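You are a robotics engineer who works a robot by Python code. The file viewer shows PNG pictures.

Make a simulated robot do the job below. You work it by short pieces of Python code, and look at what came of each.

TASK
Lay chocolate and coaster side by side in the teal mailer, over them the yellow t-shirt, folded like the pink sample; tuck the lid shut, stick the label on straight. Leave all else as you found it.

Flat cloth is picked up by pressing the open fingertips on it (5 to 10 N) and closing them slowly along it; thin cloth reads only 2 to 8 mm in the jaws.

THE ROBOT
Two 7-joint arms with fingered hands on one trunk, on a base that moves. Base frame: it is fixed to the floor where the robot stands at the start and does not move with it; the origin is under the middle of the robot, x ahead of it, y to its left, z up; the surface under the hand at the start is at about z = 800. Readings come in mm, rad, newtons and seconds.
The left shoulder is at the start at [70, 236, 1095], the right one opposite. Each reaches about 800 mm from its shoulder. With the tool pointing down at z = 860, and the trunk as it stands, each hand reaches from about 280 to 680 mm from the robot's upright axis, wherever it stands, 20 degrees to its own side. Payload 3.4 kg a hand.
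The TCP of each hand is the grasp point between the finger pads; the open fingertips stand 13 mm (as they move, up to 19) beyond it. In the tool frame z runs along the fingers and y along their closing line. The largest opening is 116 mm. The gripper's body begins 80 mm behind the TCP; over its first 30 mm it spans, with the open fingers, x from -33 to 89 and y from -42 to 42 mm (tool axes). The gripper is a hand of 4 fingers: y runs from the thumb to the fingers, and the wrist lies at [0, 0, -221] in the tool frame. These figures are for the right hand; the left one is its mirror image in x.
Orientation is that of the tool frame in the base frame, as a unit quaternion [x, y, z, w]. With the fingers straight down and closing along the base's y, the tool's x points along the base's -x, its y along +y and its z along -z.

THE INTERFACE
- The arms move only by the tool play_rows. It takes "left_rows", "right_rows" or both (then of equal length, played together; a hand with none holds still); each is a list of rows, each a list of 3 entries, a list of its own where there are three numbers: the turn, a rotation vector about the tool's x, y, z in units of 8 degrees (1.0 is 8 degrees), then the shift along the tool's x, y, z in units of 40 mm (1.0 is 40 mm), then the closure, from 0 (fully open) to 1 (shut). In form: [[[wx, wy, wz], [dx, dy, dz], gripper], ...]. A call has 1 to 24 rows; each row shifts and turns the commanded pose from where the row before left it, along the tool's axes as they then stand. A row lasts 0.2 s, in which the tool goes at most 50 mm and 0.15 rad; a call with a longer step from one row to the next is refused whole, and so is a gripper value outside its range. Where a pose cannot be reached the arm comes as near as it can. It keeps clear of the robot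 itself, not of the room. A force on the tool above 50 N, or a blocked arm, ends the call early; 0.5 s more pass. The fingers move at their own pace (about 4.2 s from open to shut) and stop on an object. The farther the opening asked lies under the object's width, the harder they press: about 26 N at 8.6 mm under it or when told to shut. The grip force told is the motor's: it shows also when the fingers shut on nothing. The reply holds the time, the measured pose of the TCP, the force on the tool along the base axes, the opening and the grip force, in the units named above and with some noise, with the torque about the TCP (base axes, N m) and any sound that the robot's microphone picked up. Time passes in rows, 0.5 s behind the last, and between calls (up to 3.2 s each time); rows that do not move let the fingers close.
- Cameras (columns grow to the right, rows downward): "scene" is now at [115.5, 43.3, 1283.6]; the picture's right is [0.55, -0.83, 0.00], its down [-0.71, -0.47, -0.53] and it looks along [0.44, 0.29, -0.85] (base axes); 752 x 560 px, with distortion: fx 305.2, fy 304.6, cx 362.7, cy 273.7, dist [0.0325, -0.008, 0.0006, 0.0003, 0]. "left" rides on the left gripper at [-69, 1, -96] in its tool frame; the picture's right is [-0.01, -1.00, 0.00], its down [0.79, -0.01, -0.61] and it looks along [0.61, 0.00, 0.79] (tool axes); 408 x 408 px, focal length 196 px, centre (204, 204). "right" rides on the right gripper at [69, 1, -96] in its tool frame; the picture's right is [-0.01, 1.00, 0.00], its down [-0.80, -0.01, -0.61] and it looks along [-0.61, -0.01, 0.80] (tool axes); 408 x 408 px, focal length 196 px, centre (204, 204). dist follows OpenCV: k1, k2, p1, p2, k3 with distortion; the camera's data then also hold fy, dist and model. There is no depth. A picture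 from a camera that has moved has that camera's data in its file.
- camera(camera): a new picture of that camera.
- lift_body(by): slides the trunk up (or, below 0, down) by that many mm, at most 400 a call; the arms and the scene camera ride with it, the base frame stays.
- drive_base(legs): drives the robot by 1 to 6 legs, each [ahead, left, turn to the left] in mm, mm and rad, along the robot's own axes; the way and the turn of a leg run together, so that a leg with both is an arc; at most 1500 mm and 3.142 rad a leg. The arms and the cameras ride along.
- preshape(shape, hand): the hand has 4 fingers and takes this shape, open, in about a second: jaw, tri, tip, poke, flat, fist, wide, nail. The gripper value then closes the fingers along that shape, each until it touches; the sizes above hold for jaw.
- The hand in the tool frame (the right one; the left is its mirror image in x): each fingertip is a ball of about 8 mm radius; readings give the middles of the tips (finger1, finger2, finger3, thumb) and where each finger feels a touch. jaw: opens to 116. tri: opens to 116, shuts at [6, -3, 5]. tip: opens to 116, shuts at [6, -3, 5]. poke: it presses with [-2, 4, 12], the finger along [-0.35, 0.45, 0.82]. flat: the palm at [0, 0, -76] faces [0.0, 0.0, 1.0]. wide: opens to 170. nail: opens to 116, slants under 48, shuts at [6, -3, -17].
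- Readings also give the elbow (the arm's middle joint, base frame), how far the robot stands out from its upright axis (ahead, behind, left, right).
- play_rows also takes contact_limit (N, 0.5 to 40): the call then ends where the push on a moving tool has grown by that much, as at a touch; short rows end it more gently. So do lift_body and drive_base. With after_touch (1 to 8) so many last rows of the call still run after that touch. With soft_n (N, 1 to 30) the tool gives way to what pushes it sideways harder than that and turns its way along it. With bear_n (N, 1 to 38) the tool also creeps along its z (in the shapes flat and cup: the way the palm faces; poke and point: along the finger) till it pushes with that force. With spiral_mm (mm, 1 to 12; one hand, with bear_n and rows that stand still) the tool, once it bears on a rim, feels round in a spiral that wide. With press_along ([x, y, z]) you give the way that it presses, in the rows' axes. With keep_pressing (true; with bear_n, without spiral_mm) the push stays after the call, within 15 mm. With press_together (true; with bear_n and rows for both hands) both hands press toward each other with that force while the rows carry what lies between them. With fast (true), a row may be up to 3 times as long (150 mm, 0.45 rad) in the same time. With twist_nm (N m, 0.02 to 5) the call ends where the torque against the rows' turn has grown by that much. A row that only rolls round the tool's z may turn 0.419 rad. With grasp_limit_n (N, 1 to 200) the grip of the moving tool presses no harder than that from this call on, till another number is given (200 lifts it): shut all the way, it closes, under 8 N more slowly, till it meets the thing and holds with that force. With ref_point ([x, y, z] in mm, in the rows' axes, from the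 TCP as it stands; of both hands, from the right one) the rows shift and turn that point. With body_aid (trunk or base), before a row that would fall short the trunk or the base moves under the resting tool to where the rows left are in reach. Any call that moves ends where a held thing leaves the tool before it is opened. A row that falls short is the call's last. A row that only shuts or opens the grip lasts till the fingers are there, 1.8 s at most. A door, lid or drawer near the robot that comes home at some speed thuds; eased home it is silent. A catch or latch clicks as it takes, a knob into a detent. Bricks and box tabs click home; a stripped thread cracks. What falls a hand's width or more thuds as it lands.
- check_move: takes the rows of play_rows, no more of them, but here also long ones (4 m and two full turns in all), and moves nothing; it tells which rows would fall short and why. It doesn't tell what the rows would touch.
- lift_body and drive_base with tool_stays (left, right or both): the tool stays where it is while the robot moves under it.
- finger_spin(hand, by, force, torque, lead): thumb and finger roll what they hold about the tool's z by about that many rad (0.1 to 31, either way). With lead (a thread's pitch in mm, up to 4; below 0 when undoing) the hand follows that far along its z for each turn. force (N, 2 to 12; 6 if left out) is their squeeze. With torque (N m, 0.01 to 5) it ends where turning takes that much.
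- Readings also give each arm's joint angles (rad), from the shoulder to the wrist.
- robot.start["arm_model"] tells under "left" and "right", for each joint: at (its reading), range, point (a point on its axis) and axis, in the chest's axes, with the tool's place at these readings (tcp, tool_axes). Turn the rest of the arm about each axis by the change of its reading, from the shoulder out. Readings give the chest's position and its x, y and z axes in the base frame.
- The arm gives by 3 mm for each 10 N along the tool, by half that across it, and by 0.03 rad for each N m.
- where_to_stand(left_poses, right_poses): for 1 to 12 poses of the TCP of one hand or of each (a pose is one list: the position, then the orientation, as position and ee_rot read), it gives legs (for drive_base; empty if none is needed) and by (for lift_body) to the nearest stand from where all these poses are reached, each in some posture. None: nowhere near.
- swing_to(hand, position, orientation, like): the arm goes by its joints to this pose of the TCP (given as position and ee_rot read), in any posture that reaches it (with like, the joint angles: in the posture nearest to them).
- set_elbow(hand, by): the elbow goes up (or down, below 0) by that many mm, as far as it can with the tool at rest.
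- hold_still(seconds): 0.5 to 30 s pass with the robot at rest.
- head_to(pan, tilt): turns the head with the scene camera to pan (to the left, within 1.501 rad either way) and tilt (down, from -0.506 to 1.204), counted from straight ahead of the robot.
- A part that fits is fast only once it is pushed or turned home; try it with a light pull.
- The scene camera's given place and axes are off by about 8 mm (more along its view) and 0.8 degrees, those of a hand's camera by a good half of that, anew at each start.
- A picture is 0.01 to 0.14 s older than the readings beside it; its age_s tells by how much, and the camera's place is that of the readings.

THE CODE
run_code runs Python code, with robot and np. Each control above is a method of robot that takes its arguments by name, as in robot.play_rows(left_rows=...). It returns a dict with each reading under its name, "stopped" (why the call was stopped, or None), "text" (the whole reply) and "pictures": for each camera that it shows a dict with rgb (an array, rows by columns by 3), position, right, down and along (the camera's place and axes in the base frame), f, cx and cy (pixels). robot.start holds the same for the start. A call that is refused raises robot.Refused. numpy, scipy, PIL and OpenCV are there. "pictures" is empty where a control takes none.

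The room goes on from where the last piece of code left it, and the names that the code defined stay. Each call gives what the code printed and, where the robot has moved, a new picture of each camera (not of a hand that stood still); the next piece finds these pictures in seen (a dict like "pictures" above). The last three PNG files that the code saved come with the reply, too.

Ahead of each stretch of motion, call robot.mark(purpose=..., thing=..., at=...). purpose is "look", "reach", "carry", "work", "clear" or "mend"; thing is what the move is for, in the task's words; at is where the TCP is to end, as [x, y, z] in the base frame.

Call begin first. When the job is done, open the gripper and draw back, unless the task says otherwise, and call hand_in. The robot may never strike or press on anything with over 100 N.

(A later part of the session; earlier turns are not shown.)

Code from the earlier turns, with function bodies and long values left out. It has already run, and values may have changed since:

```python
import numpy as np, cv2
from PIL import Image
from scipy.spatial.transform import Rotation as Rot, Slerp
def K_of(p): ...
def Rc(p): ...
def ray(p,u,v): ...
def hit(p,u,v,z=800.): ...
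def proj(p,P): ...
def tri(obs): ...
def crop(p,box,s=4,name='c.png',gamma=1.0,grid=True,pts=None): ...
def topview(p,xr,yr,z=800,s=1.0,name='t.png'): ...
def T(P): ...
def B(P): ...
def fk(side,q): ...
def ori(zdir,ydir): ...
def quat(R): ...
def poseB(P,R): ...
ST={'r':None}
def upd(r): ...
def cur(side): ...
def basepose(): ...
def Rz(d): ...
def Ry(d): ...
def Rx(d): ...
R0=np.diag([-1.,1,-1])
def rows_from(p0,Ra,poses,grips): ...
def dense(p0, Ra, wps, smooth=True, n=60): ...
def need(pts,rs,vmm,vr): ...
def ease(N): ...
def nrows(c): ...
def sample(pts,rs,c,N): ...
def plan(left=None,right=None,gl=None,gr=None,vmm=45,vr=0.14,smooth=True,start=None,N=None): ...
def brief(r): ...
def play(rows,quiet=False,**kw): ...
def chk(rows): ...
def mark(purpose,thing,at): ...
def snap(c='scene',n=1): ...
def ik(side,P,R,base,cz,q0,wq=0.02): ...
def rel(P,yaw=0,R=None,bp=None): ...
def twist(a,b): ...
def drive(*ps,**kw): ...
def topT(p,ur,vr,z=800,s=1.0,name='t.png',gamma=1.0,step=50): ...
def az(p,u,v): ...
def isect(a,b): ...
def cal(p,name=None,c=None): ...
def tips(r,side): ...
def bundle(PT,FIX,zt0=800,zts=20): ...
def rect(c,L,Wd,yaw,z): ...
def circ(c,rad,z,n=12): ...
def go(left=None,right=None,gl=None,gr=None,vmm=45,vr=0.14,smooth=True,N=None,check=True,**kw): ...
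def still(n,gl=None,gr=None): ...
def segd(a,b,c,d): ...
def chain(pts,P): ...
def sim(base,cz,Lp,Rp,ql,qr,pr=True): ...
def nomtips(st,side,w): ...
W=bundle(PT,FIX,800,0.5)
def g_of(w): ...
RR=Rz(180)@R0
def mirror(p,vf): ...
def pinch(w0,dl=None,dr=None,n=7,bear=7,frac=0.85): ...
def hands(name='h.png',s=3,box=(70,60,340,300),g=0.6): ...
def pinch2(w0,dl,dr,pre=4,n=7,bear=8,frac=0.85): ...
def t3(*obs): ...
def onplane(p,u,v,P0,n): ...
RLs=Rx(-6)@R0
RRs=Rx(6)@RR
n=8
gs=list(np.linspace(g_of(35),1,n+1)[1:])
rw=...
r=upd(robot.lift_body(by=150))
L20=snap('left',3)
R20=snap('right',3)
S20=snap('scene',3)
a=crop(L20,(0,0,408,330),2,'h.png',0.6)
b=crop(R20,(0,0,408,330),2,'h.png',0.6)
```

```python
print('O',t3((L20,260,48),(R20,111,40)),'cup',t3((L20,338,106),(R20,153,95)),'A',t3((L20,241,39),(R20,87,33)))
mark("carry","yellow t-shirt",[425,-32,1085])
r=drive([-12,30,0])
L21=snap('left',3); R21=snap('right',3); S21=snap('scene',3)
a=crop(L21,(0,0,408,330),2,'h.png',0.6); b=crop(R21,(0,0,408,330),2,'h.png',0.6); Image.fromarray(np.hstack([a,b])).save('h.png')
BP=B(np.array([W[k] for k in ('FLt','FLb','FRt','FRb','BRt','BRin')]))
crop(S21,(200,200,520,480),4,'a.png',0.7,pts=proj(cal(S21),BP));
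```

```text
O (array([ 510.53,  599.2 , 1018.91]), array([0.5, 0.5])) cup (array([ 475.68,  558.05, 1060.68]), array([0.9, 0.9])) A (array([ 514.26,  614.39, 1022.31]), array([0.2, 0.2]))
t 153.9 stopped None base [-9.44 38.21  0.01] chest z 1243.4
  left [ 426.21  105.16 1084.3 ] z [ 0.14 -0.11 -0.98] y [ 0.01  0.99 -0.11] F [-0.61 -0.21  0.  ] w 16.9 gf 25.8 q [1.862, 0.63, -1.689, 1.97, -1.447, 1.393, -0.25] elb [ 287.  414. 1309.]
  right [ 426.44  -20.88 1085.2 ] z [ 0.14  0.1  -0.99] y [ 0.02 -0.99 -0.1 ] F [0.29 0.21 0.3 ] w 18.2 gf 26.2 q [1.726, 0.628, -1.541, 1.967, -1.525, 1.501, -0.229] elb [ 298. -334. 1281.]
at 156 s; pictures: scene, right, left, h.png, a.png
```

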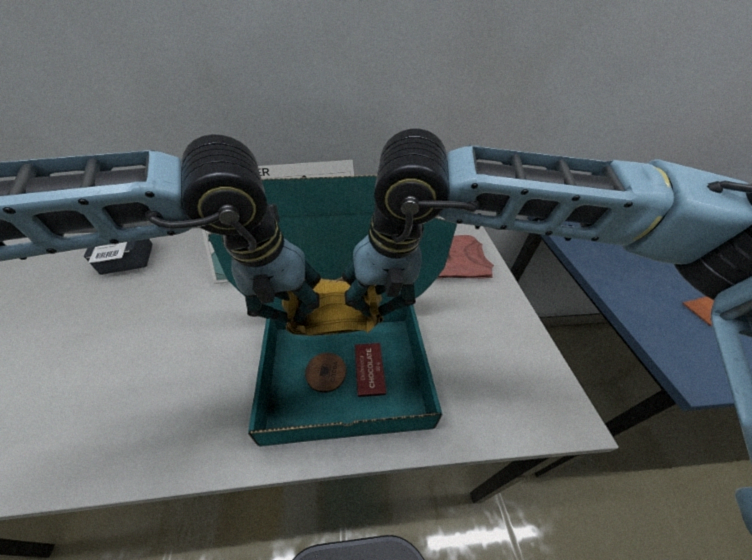

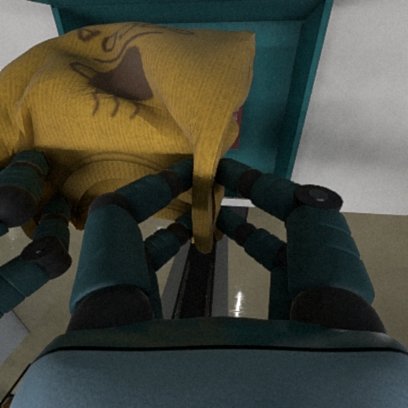

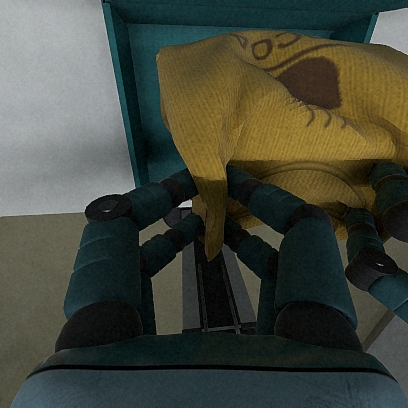

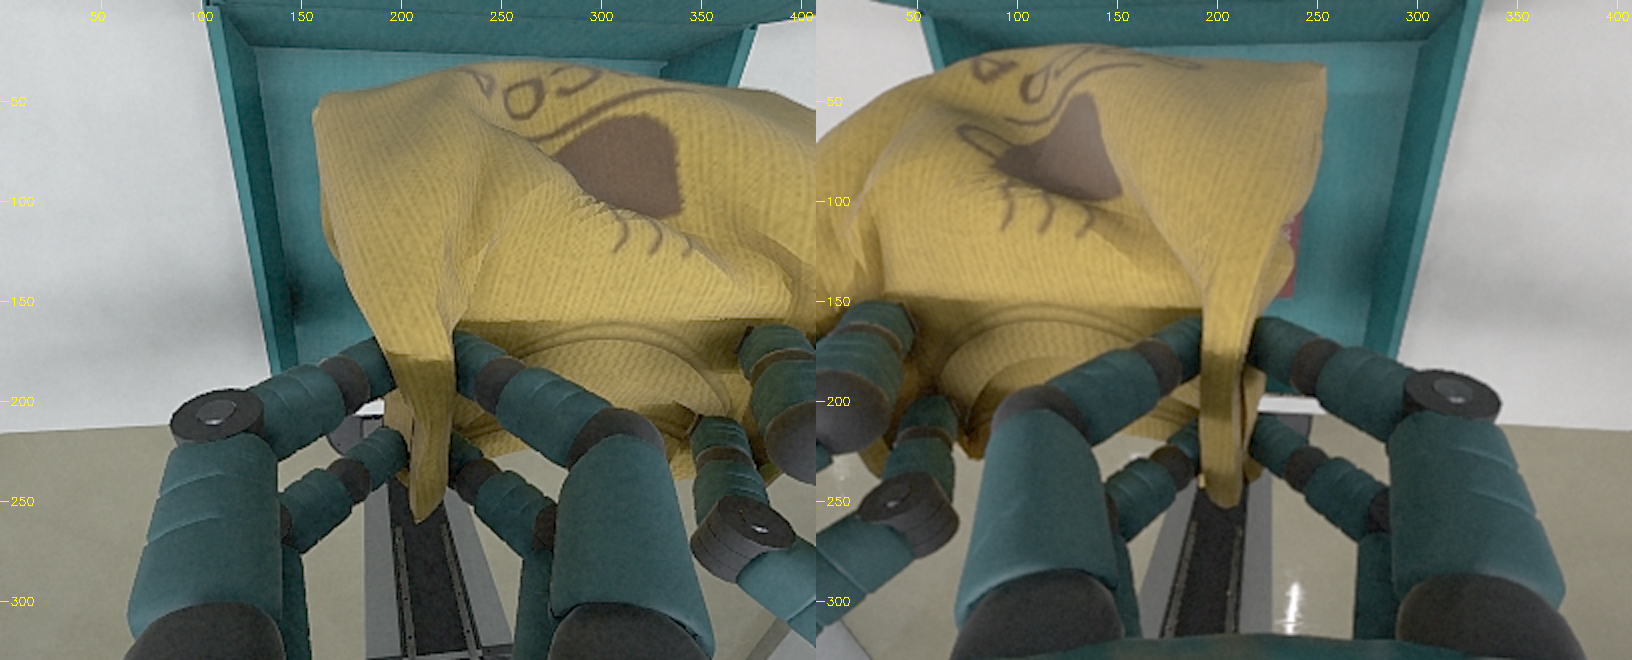

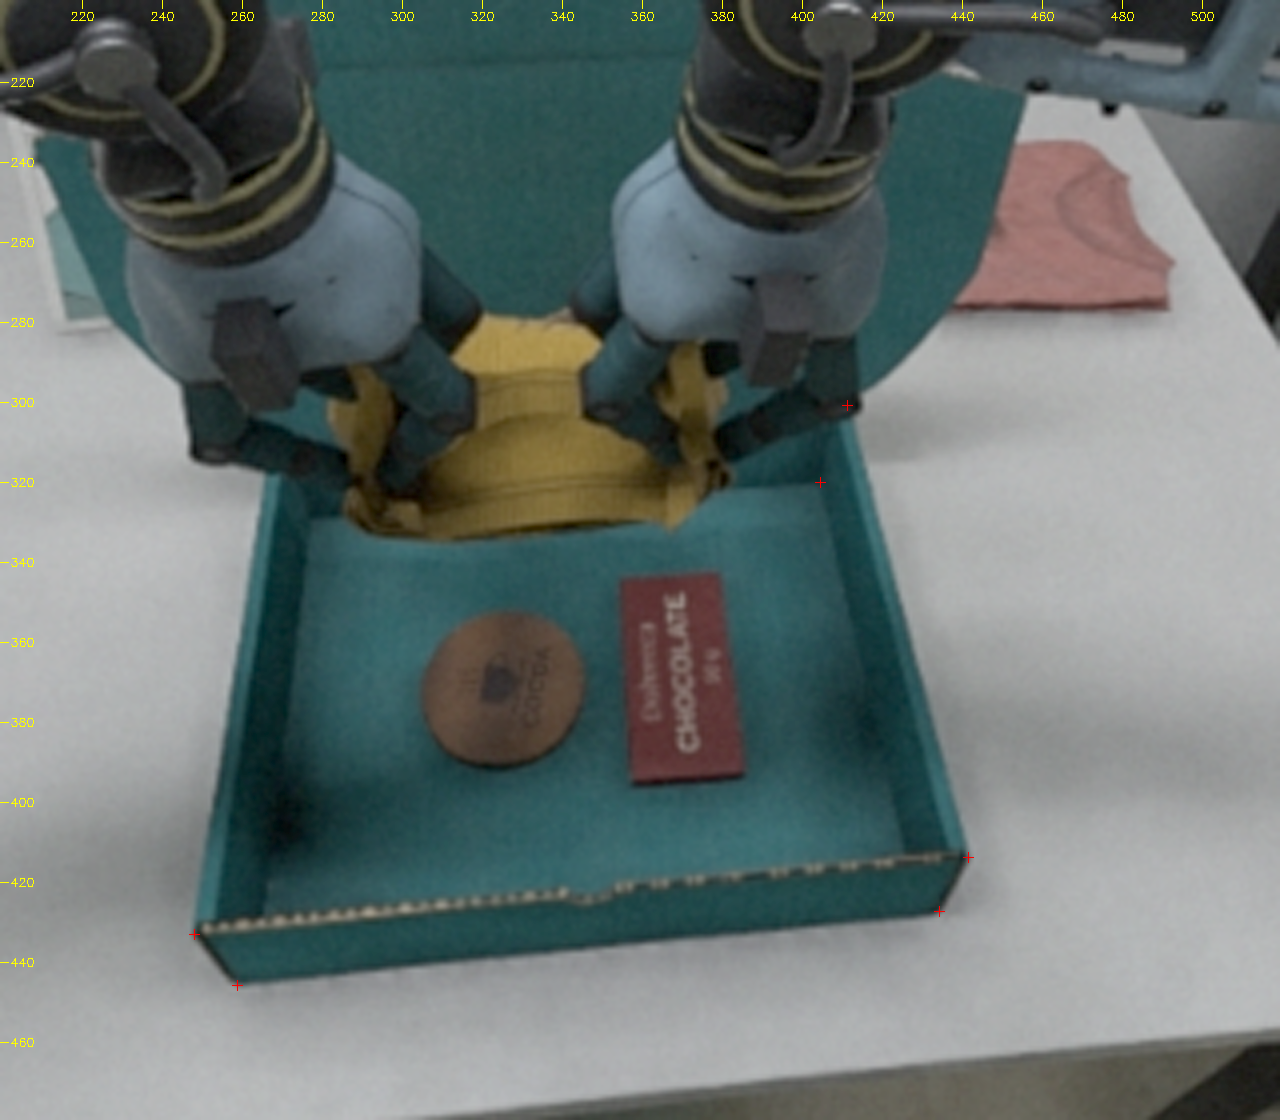

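```python
mark("carry","yellow t-shirt",[395,-32,833])
r=go(left=[([462,95,1010],Ry(-12)@RLs),([468,94,922],Ry(-12)@RLs)],right=[([462,-31,1010],Ry(-12)@RRs),([468,-32,922],Ry(-12)@RRs)],vmm=22)
L22=snap('left',3); R22=snap('right',3); S22=snap('scene',3)
a=crop(L22,(0,0,408,330),2,'h.png',0.6); b=crop(R22,(0,0,408,330),2,'h.png',0.6); Image.fromarray(np.hstack([a,b])).save('h.png')
crop(S22,(220,250,480,460),5,'a.png',0.6);
```

```text
10 rows: every row is in reach
left fingertips at the last pose, as now bent (base frame): [[424.0, 260.0, 926.0], [389.0, 248.0, 917.0], [394.0, 231.0, 918.0], [430.0, 242.0, 926.0]]
right fingertips at the last pose, as now bent (base frame): [[472.0, 129.0, 925.0], [437.0, 114.0, 916.0], [430.0, 133.0, 918.0], [464.0, 146.0, 925.0]]
t 158.2 stopped None base [-9.38 38.08  0.01] chest z 1243.2
  left [467.8   92.84 922.4 ] z [ 0.21 -0.1  -0.97] y [ 0.02  0.99 -0.1 ] F [-0.84 -0.55  0.1 ] w 16.9 gf 25.7 q [1.592, 0.499, -1.915, 1.792, -1.826, 1.091, -0.208] elb [ 312.  383. 1239.]
  right [468.67 -33.21 922.2 ] z [ 0.21  0.11 -0.97] y [ 0.02 -0.99 -0.1 ] F [-0.11  0.57  0.5 ] w 18.2 gf 26.5 q [1.459, 0.606, -1.765, 1.831, -1.909, 1.185, -0.269] elb [ 302. -329. 1211.]
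   > left joints allow a turn about the tool's z of: [2.793, -3.316]
   > right joints allow a turn about the tool's z of: [3.84, -2.793]
at 160 s; pictures: scene, right, left, h.png, a.png
```

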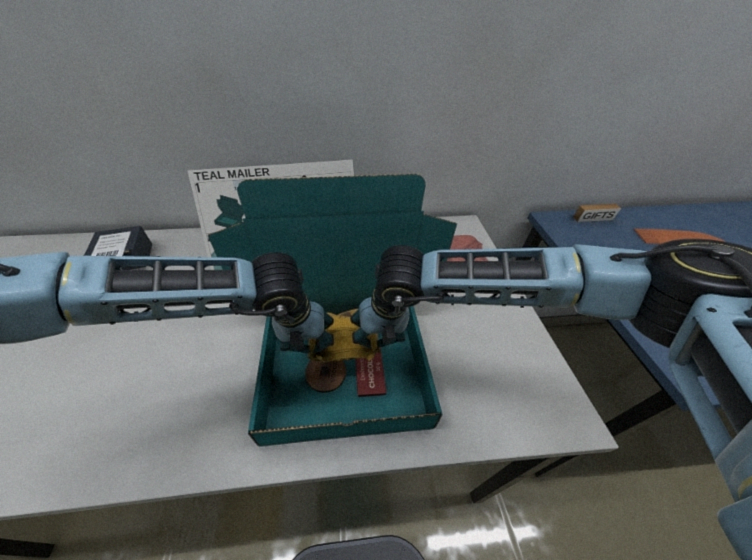

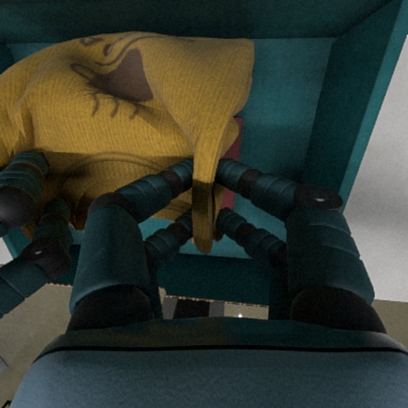

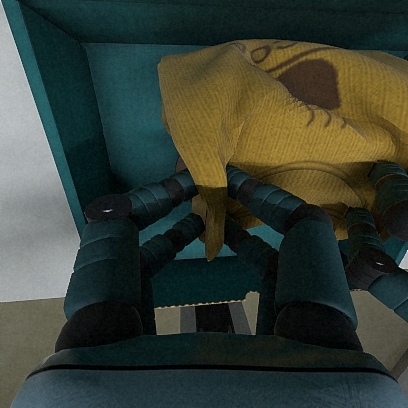

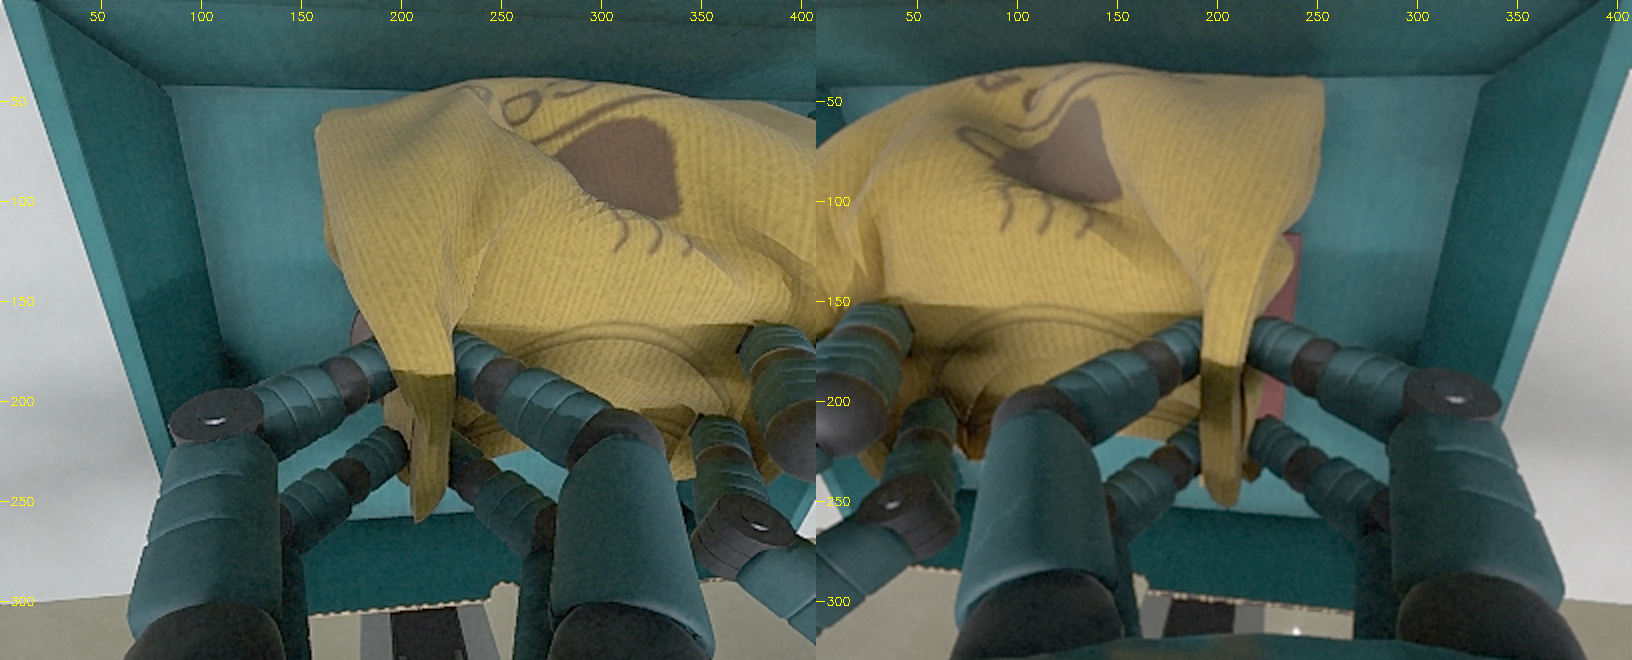

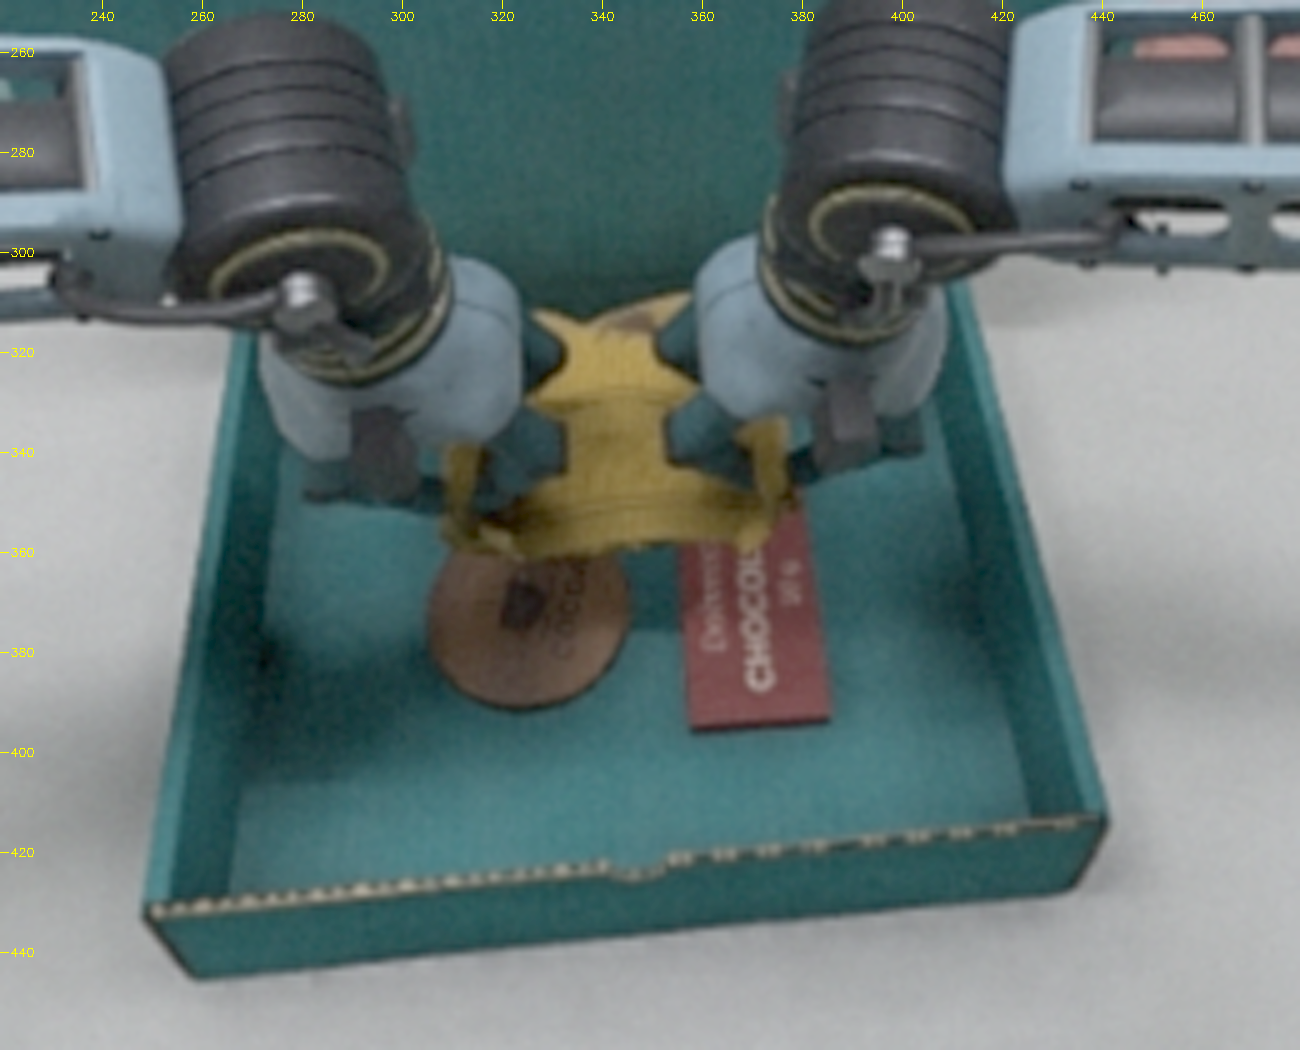

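```python
r=go(left=[([465,94,902],Ry(-11)@RLs),([440,94,872],Ry(-8)@RLs),([415,94,848],Ry(-4)@RLs),([398,94,835],RLs)],right=[([465,-32,902],Ry(-11)@RRs),([440,-32,872],Ry(-8)@RRs),([415,-32,848],Ry(-4)@RRs),([398,-32,835],RRs)],vmm=14)
L23=snap('left',3); R23=snap('right',3); S23=snap('scene',3)
a=crop(L23,(0,0,408,330),2,'h.png',0.6); b=crop(R23,(0,0,408,330),2,'h.png',0.6); Image.fromarray(np.hstack([a,b])).save('h.png')
crop(S23,(220,270,480,460),5,'a.png',0.6);
```

```text
11 rows: every row is in reach
left fingertips at the last pose, as now bent (base frame): [[358.0, 238.0, 835.0], [322.0, 226.0, 834.0], [328.0, 209.0, 835.0], [364.0, 220.0, 835.0]]
right fingertips at the last pose, as now bent (base frame): [[405.0, 105.0, 833.0], [370.0, 91.0, 833.0], [363.0, 109.0, 834.0], [398.0, 123.0, 834.0]]
t 162.6 stopped None base [-9.38 38.08  0.01] chest z 1243.2
  left [398.62  94.21 835.4 ] z [-0.   -0.11 -0.99] y [-0.    0.99 -0.11] F [ 0.64 -0.87  1.4 ] w 16.9 gf 25.6 q [1.408, 0.475, -1.972, 1.747, -1.789, 1.03, -0.234] elb [ 309.  378. 1191.]
  right [397.64 -32.24 835.3 ] z [ 0.    0.11 -0.99] y [ 0.   -0.99 -0.11] F [0.55 0.33 1.2 ] w 18.2 gf 26.3 q [1.286, 0.576, -1.833, 1.792, -1.888, 1.124, -0.267] elb [ 296. -322. 1168.]
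   > left joints allow a turn about the tool's z of: [2.793, -3.316]
   > right joints allow a turn about the tool's z of: [3.84, -2.793]
at 165 s; pictures: scene, right, left, h.png, a.png
```

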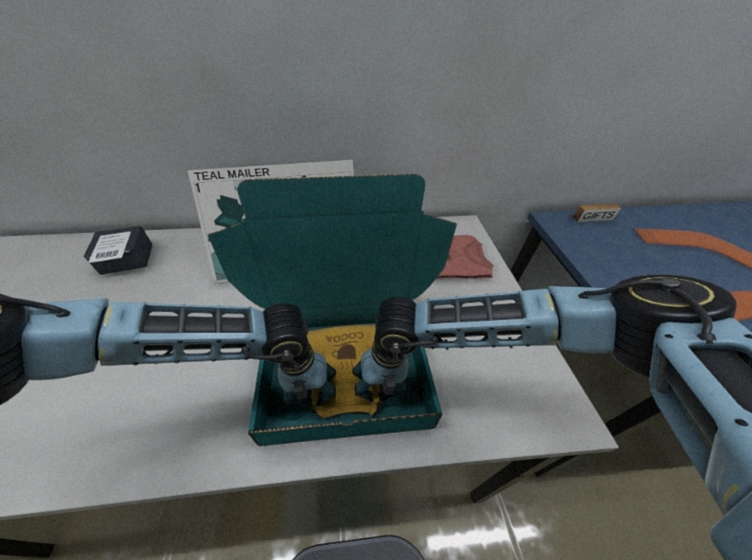

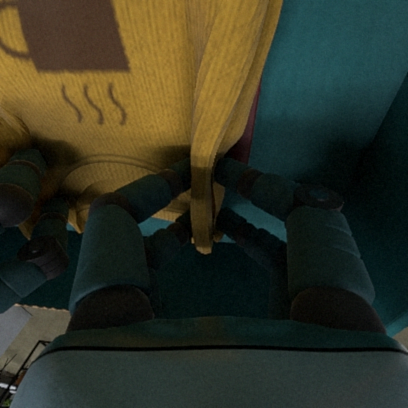

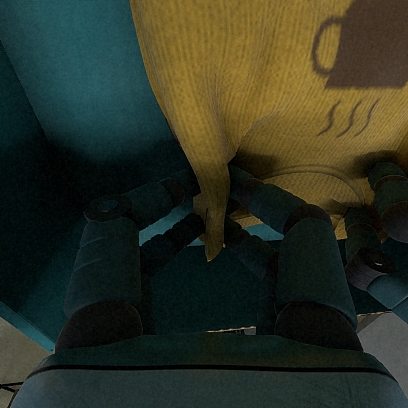

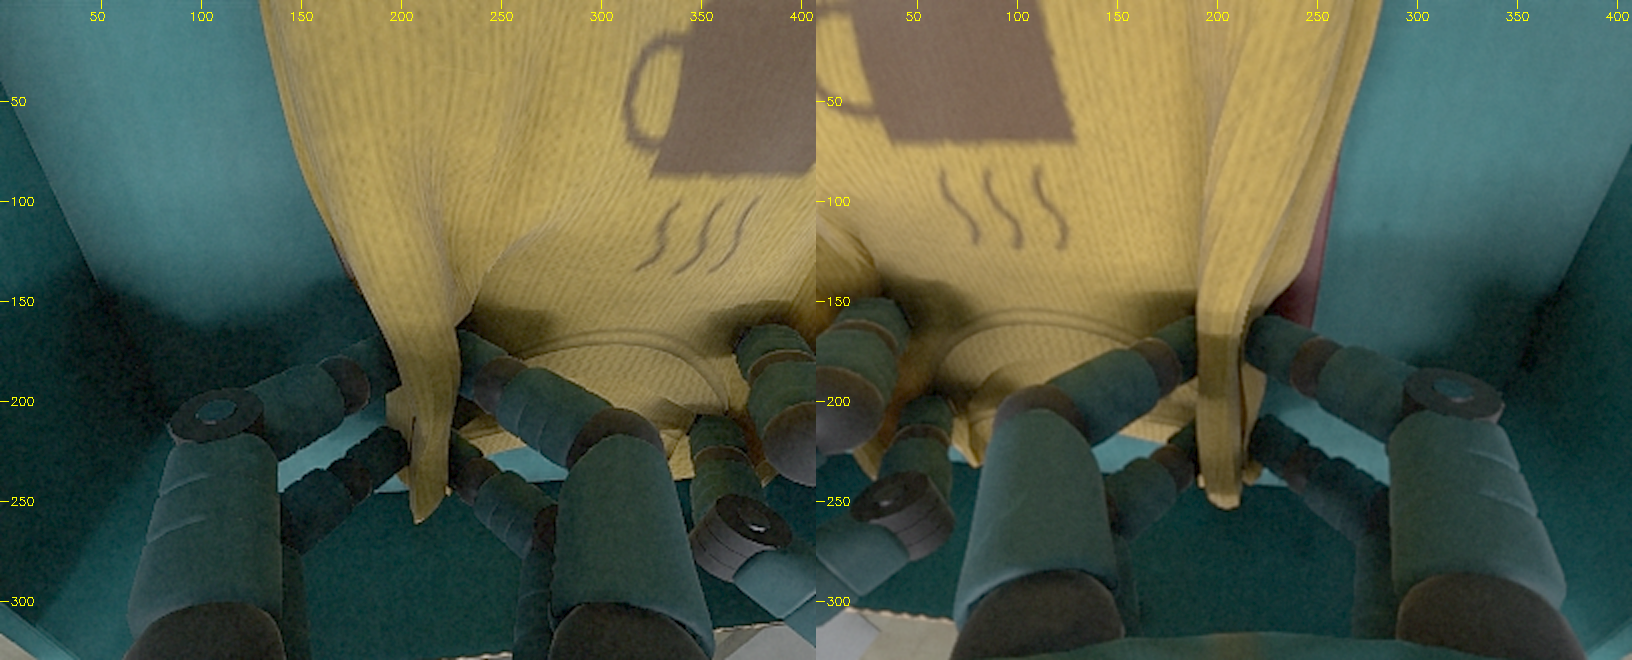

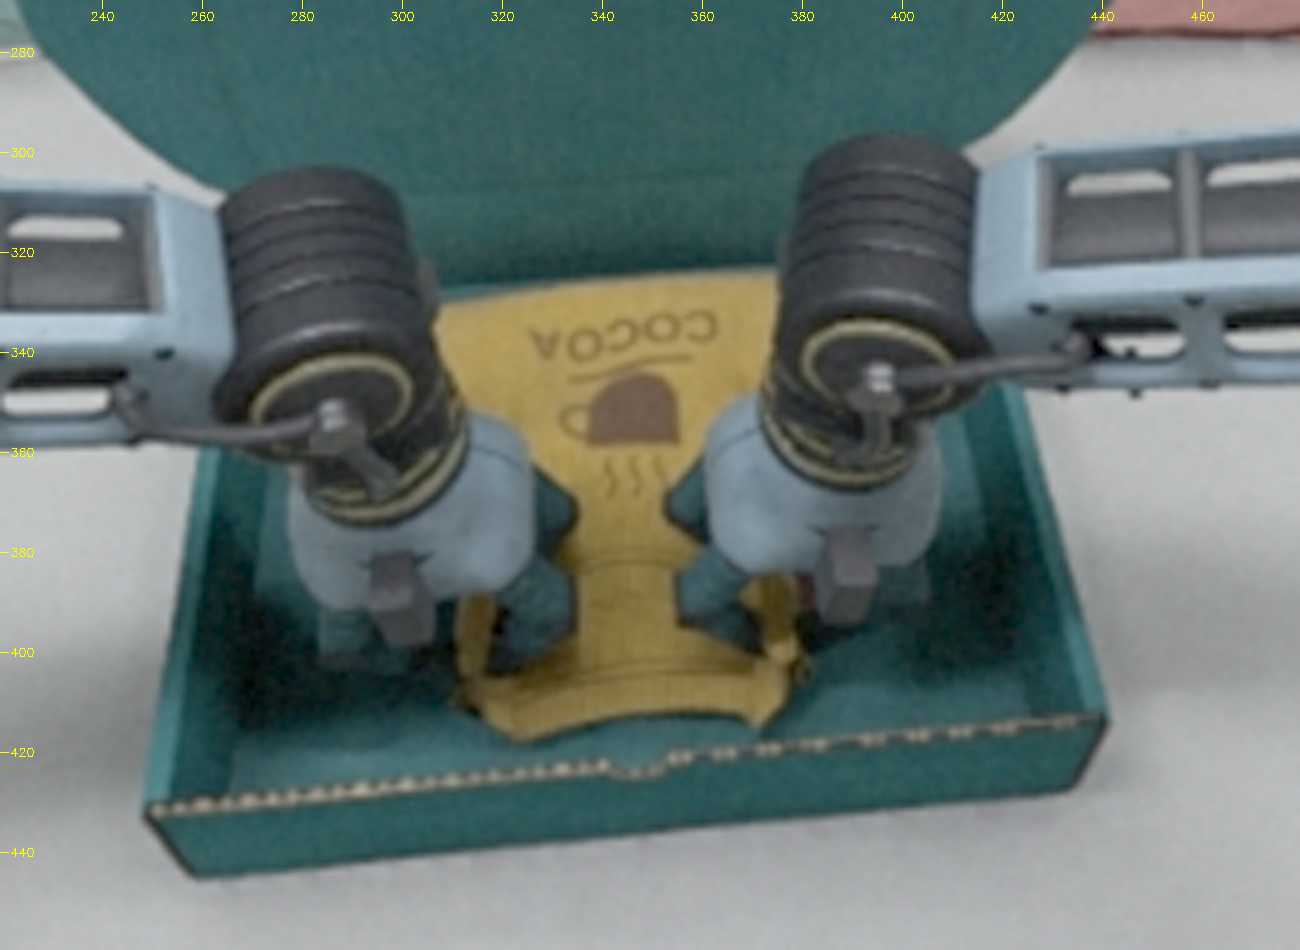

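```python
mark("clear","yellow t-shirt",[398,-62,840])
r=go(left=[([398,107,833],RLs)],right=[([398,-45,833],RRs)],gl=[g_of(8),g_of(34)],gr=[g_of(8),g_of(34)],N=7,quiet=True)
hands('h0.png',box=(70,30,340,300))
r=go(left=[([398,118,838],RLs),([398,122,865],RLs),([400,124,925],RLs)],right=[([398,-56,838],RRs),([398,-60,865],RRs),([400,-62,925],RRs)],vmm=20)
hands(box=(0,0,408,330),s=2)
S24=snap('scene',3); crop(S24,(220,270,480,460),5,'a.png',0.6);
```

```text
7 rows: every row is in reach
left fingertips at the last pose, as now bent (base frame): [[353.0, 250.0, 833.0], [317.0, 238.0, 831.0], [323.0, 221.0, 832.0], [359.0, 232.0, 832.0]]
right fingertips at the last pose, as now bent (base frame): [[410.0, 93.0, 831.0], [375.0, 79.0, 831.0], [368.0, 97.0, 832.0], [402.0, 111.0, 832.0]]
6 rows: every row is in reach
left fingertips at the last pose, as now bent (base frame): [[343.0, 283.0, 918.0], [308.0, 270.0, 918.0], [324.0, 223.0, 923.0], [359.0, 236.0, 924.0]]
right fingertips at the last pose, as now bent (base frame): [[420.0, 71.0, 919.0], [384.0, 59.0, 920.0], [375.0, 85.0, 923.0], [409.0, 104.0, 923.0]]
t 169.9 stopped None base [-9.38 38.08  0.01] chest z 1243.3
  left [399.97 124.04 924.8 ] z [ 0.   -0.1  -0.99] y [ 0.    0.99 -0.1 ] F [ 0.32 -0.01 -0.9 ] w 33.4 gf 0.2 q [1.597, 0.644, -1.908, 1.951, -1.653, 1.166, -0.267] elb [ 294.  419. 1240.]
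  right [400.75 -62.08 924.6 ] z [-0.    0.1  -0.99] y [-0.   -0.99 -0.1 ] F [-1.17 -0.   -0.2 ] w 34.0 gf 0.0 q [1.454, 0.737, -1.752, 1.972, -1.721, 1.269, -0.311] elb [ 283. -359. 1213.]
   > left joints allow a turn about the tool's z of: [2.618, -3.316]
   > right joints allow a turn about the tool's z of: [3.316, -2.618]
at 170 s; pictures: scene, right, left, h0.png, h.png, a.png
```

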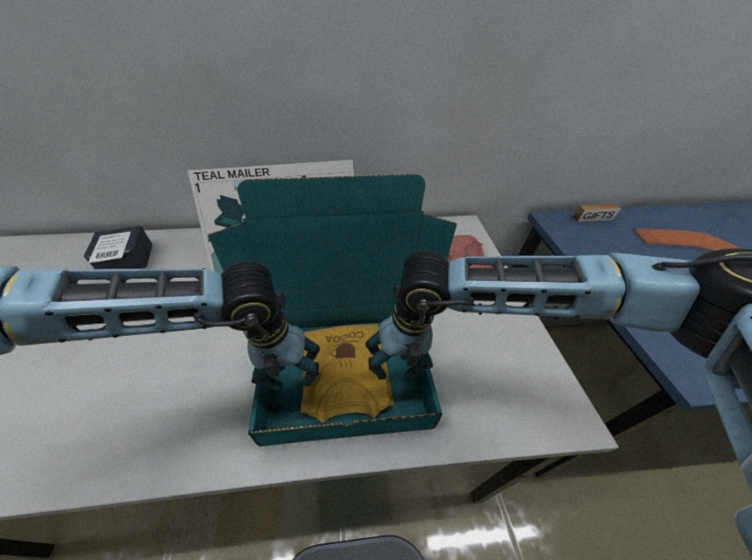

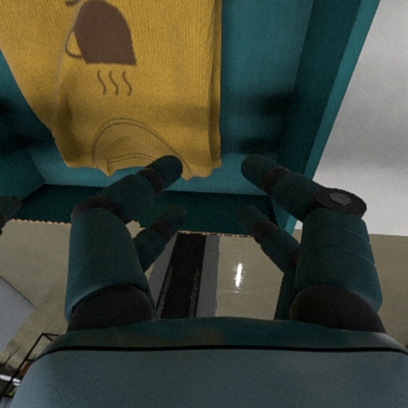

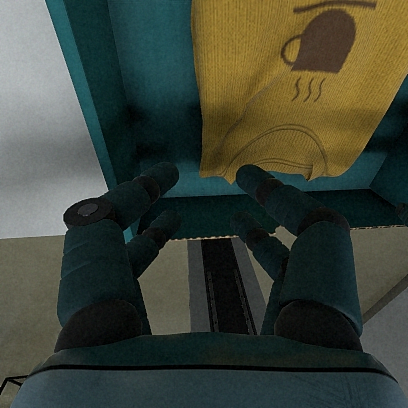

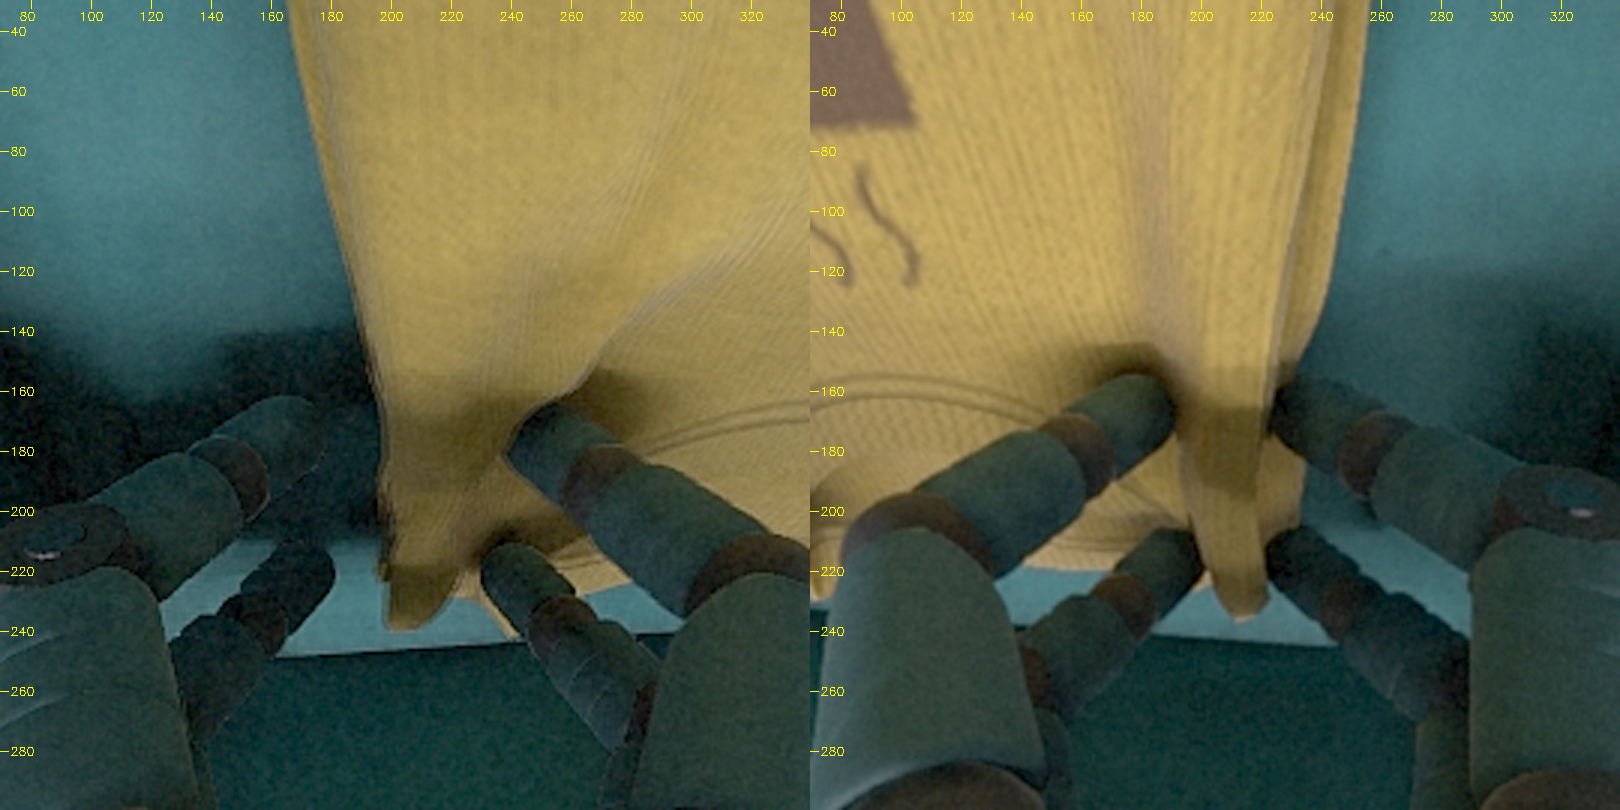

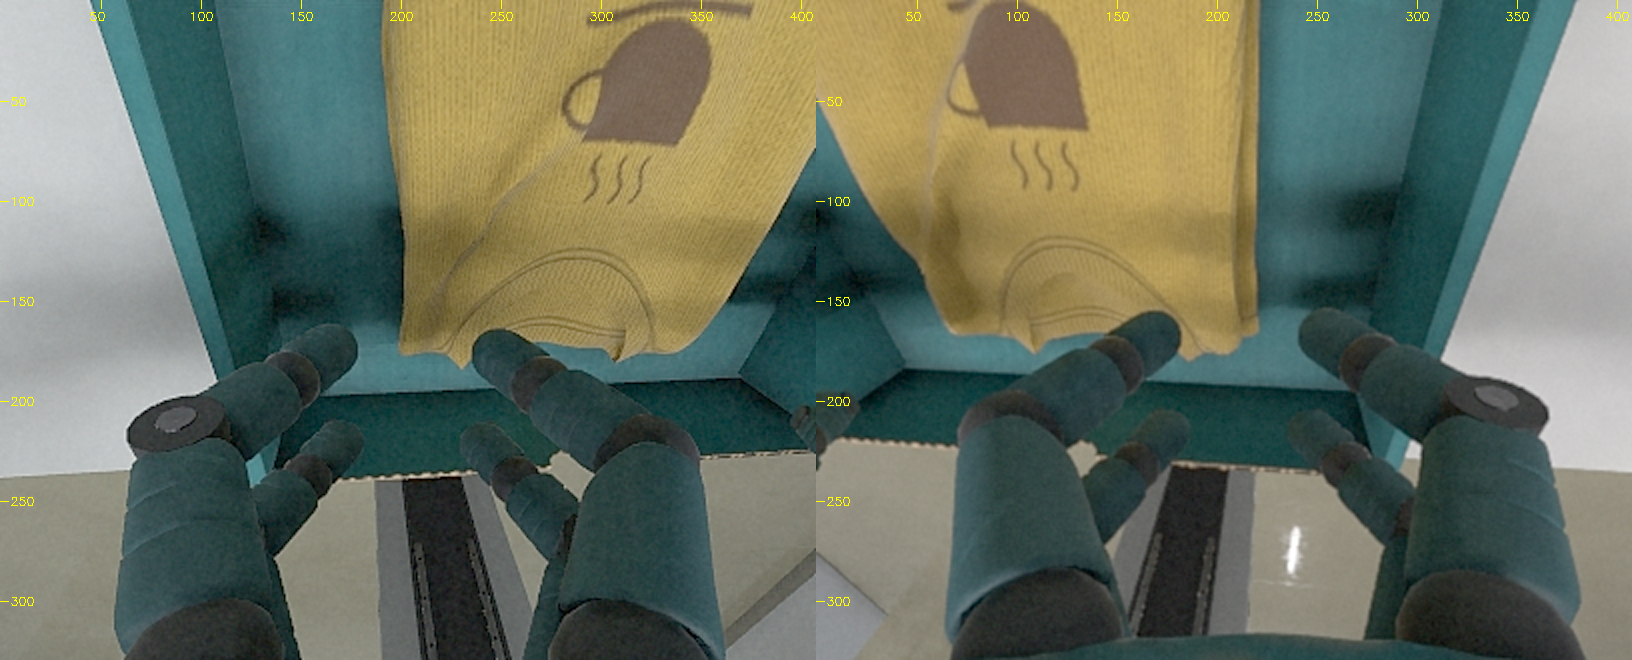

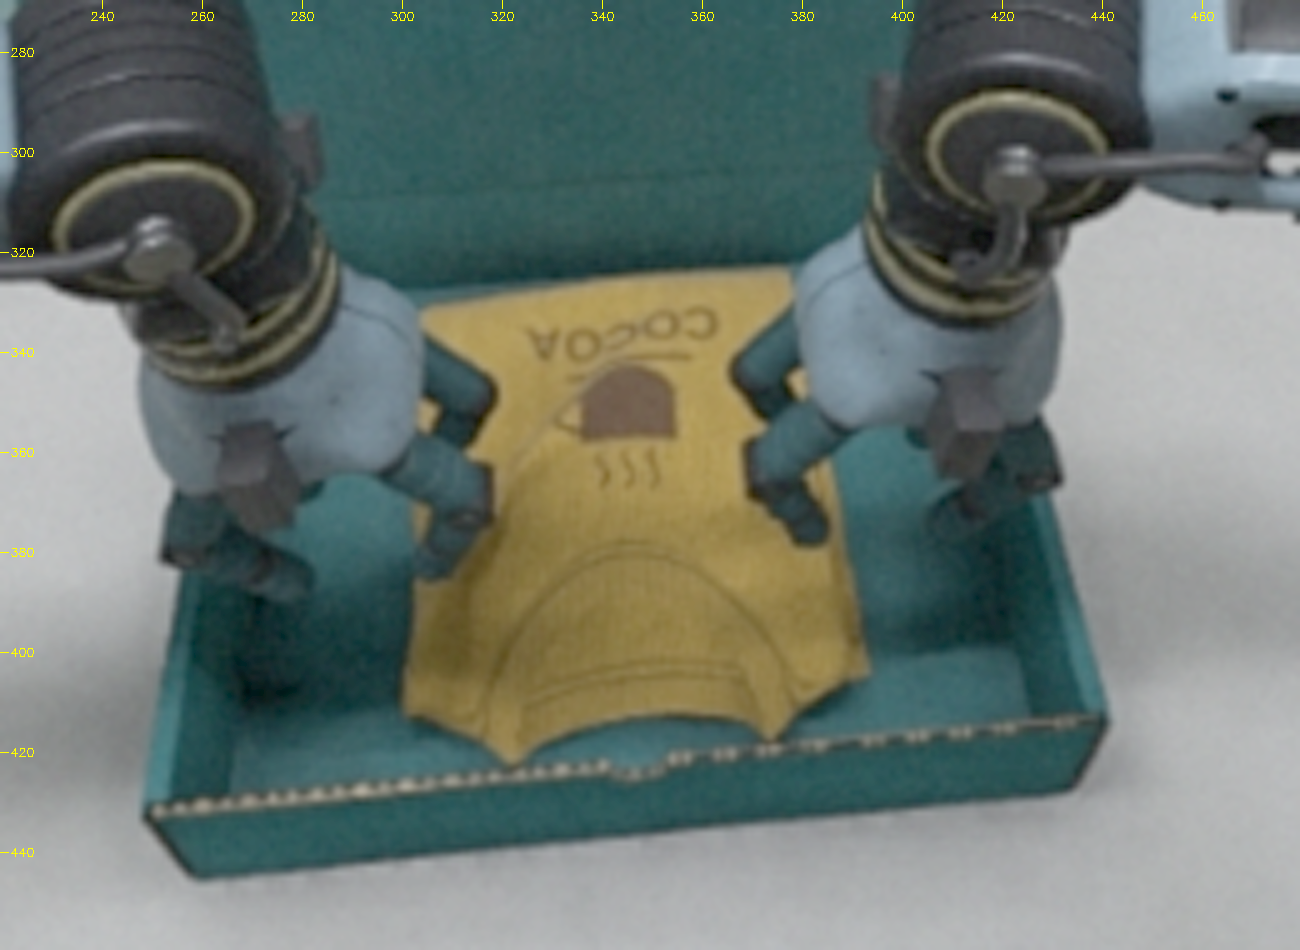

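```python
HU,HZ=581.,877.; VC=31.
RTk=Rz(-90)@RR
def tuckpose(th,psi,rad=50,v=VC,phi=0):
    t=np.radians(th); P=np.array([-rad*np.sin(t),0,256+rad*np.cos(t)]); Q=Ry(-phi)
    return Q@P+np.array([HU,v,HZ]), Q@Ry(-psi)@RTk
def flappose(side,th,psi,rad=50,s=180,pitch=30,phi=0):
    m=1 if side=='left' else -1; vc=189.5 if m==1 else -127.5
    t=np.radians(th); P=np.array([-rad*np.sin(t),m*rad*np.cos(t),s]); ps=np.radians(psi); pt=np.radians(pitch)
    z=np.array([np.sin(ps)*np.cos(pt),-m*np.cos(ps)*np.cos(pt),-np.sin(pt)]); y=np.array([np.cos(ps),m*np.sin(ps),0]); R=ori(z,y)
    cam=R@np.array([-m,0,0])
    if cam[2]<0: R=ori(z,-y)
    Q=Ry(-phi); return Q@P+np.array([HU,vc,HZ]), Q@R
b=basepose(); q=ST['r']['right_joint angles']
for th,psi in ((0,15),(30,45),(60,65),(90,82),(120,98),(140,110)):
    P,R=tuckpose(th,psi); q,e,a,pts=ik('right',P,R,b,1243,q); print(th,P,round(e),round(a),q,pts[3].round(),pts[5].round())
for pitch in (0,30):
    q=ST['r']['left_joint angles']
    for th,psi in ((0,15),(30,45),(60,65),(90,80),(130,100)):
        P,R=flappose('left',th,psi,pitch=pitch); q,e,a,pts=ik('left',P,R,b,1243,q); print(pitch,th,P,round(e),round(a),q,pts[3].round(),pts[5].round())
```

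```text
0 [ 581.   31. 1183.] 0 0 [ 1.88  0.06 -1.55  0.94 -1.55  1.62  0.89] [ 321. -186. 1326.] [ 524.   31. 1397.]
30 [ 556.    31.  1176.3] 0 0 [ 1.86  0.34 -1.61  1.72 -2.06  1.45  1.43] [ 316. -262. 1320.] [ 399.   31. 1333.]
60 [ 537.7   31.  1158. ] 0 0 [ 1.82  0.36 -1.77  2.   -2.53  1.52  1.76] [ 319. -269. 1304.] [ 337.   31. 1252.]
90 [ 531.   31. 1133.] 0 0 [ 1.89  0.22 -2.1   2.05 -2.84  1.63  2.12] [ 323. -233. 1316.] [ 312.   31. 1164.]
120 [ 537.7   31.  1108. ] 0 0 [ 1.99 -0.15 -2.48  1.9  -2.84  1.76  2.58] [ 313. -138. 1331.] [ 318.   31. 1077.]
140 [ 548.86   31.   1094.7 ] 9 5 [ 1.86 -0.26 -2.55  1.7  -2.84  1.88  2.61] [ 314. -111. 1296.] [ 333.   52. 1039.]
0 0 [ 581.   239.5 1057. ] 0 0 [ 1.49  0.8  -2.17  0.99 -2.59 -1.27 -0.6 ] [ 261.  453. 1212.] [ 524.  453. 1057.]
0 30 [ 556.   232.8 1057. ] 0 0 [ 1.44  1.2  -2.01  1.78 -2.05 -0.55 -1.32] [ 174.  520. 1216.] [ 399.  389. 1057.]
0 60 [ 537.7  214.5 1057. ] 0 0 [ 1.48  1.17 -2.13  2.09 -1.02 -0.77 -2.35] [ 182.  516. 1218.] [ 337.  308. 1057.]
0 90 [ 531.   189.5 1057. ] 0 0 [ 1.4   0.96 -2.07  2.17 -0.66 -1.21 -2.66] [ 228.  483. 1201.] [ 313.  228. 1057.]
0 130 [ 542.7   157.36 1057.  ] 0 0 [ 1.27  0.58 -1.89  2.   -0.41 -1.69 -2.82] [ 286.  402. 1164.] [ 325.  119. 1057.]
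30 0 [ 581.   239.5 1057. ] 0 0 [ 1.07  0.89 -1.02  1.23 -0.93  1.16 -2.84] [ 230.  471. 1166.] [ 531.  425. 1168.]
30 30 [ 556.   232.8 1057. ] 0 0 [ 0.94  1.22 -1.08  1.9  -1.5   0.51 -1.91] [ 158.  522. 1186.] [ 420.  368. 1168.]
30 60 [ 537.7  214.5 1057. ] 0 0 [ 0.63  1.13 -0.8   2.18 -2.5   0.76 -0.9 ] [ 150.  512. 1146.] [ 364.  296. 1168.]
30 90 [ 531.   189.5 1057. ] 0 0 [ 1.12  1.03 -1.37  2.26 -2.84  1.1  -0.29] [ 205.  495. 1178.] [ 342.  223. 1168.]
30 130 [ 542.7   157.36 1057.  ] 0 0 [ 1.36  0.66 -1.62  2.09 -2.84  1.57  0.08] [ 284.  420. 1195.] [ 354.  124. 1168.]
at 170 s; pictures: none, as the robot has not moved
```

```python
def chain_rows(side,wps,vmm=60,vr=0.3):
    return plan(**{side:wps},vmm=vmm,vr=vr)
P0,Rt=tuckpose(0,15,v=10)
appR=[([430,-70,1080],Rz(-40)@Ry(-5)@RR),([520,-10,1240],Rt),(P0-55*Rt[:,2],Rt),(P0,Rt)]
foldR=[tuckpose(th,psi,v=10) for th,psi in ((15,32),(30,45),(60,65),(90,80),(115,90),(135,100))]
chk(plan(right=appR+foldR,vmm=80,vr=0.3))
for pitch in (35,45):
    P1,Rf=flappose('left',0,15,s=150,pitch=pitch)
    appL=[([430,230,990],Rx(-20)@R0),(P1-70*Rf[:,2],Rf),(P1,Rf)]
    foldL=[flappose('left',th,psi,s=150,pitch=pitch) for th,psi in ((30,42),(60,62),(90,78),(125,98))]
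    print(Rf, np.degrees(Rot.from_matrix(Rf@R0.T).as_rotvec()))
    chk(plan(left=appL+foldL,vmm=80,vr=0.3))
    q=ST['r']['left_joint angles']
    for P,R in appL+foldL:
        q,e,a,pts=ik('left',P,R,b,1243,q); print(pitch,np.round(P),round(e),round(a),q,pts[3].round(),pts[5].round())
```

```text
14 rows: every row is in reach
right fingertips at the last pose, as now bent (base frame): [[524.0, 180.0, 1075.0], [511.0, 216.0, 1075.0], [503.0, 213.0, 1124.0], [515.0, 177.0, 1124.0]]
[[-0.15  0.97  0.21]
 [ 0.55  0.26 -0.79]
 [-0.82 -0.   -0.57]] [-35.82 -46.69 -68.82]
14 rows: every row is in reach
left fingertips at the last pose, as now bent (base frame): [[454.0, 365.0, 1040.0], [435.0, 355.0, 1009.0], [459.0, 310.0, 1009.0], [477.0, 320.0, 1040.0]]
35 [430 230 990] 0 0 [ 1.62  1.1  -1.77  1.92 -1.34  1.17 -0.83] [ 204.  505. 1246.] [ 430.  306. 1198.]
35 [ 566.  295. 1067.] 0 0 [ 1.26  1.02 -1.26  1.22 -0.82  1.22 -2.89] [ 215.  493. 1202.] [ 519.  470. 1194.]
35 [ 581.  240. 1027.] 0 0 [ 1.21  0.9  -1.29  1.22 -0.86  1.08 -2.88] [ 236.  472. 1184.] [ 534.  415. 1154.]
35 [ 556.  233. 1027.] 0 0 [ 1.2   1.2  -1.41  1.82 -1.37  0.51 -2.03] [ 174.  518. 1202.] [ 435.  368. 1154.]
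35 [ 538.  214. 1027.] 0 0 [ 0.92  1.18 -1.16  2.11 -2.4   0.68 -0.91] [ 164.  516. 1176.] [ 378.  300. 1154.]
35 [ 531.  190. 1027.] 0 0 [ 0.86  0.98 -1.13  2.2  -2.78  1.09 -0.49] [ 195.  487. 1141.] [ 354.  227. 1154.]
35 [ 540.  161. 1027.] 0 0 [ 1.22  0.69 -1.51  2.07 -2.84  1.51 -0.03] [ 271.  427. 1167.] [ 360.  136. 1154.]
[[-0.18  0.97  0.18]
 [ 0.68  0.26 -0.68]
 [-0.71  0.   -0.71]] [-29.36 -38.26 -70.88]
14 rows: every row is in reach
left fingertips at the last pose, as now bent (base frame): [[456.0, 366.0, 1037.0], [432.0, 353.0, 1010.0], [456.0, 309.0, 1011.0], [479.0, 321.0, 1037.0]]
45 [430 230 990] 0 0 [ 1.62  1.1  -1.77  1.92 -1.34  1.17 -0.83] [ 204.  505. 1246.] [ 430.  306. 1198.]
45 [ 568.  287. 1076.] 0 0 [ 1.41  0.99 -1.36  1.26 -0.97  1.25 -2.73] [ 227.  487. 1222.] [ 528.  439. 1233.]
45 [ 581.  240. 1027.] 0 0 [ 1.34  0.88 -1.4   1.25 -1.    1.11 -2.72] [ 246.  468. 1204.] [ 540.  391. 1184.]
45 [ 556.  233. 1027.] 0 0 [ 1.33  1.13 -1.46  1.79 -1.49  0.72 -1.86] [ 193.  509. 1213.] [ 451.  349. 1183.]
45 [ 538.  214. 1027.] 0 0 [ 1.24  1.13 -1.39  2.05 -2.15  0.83 -0.99] [ 191.  509. 1202.] [ 399.  288. 1183.]
45 [ 531.  190. 1027.] 0 0 [ 1.2   0.97 -1.38  2.13 -2.47  1.14 -0.5 ] [ 222.  484. 1186.] [ 378.  222. 1183.]
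45 [ 540.  161. 1027.] 0 0 [ 1.22  0.67 -1.39  2.   -2.61  1.52 -0.15] [ 275.  423. 1170.] [ 385.  139. 1183.]
at 170 s; pictures: scene
```

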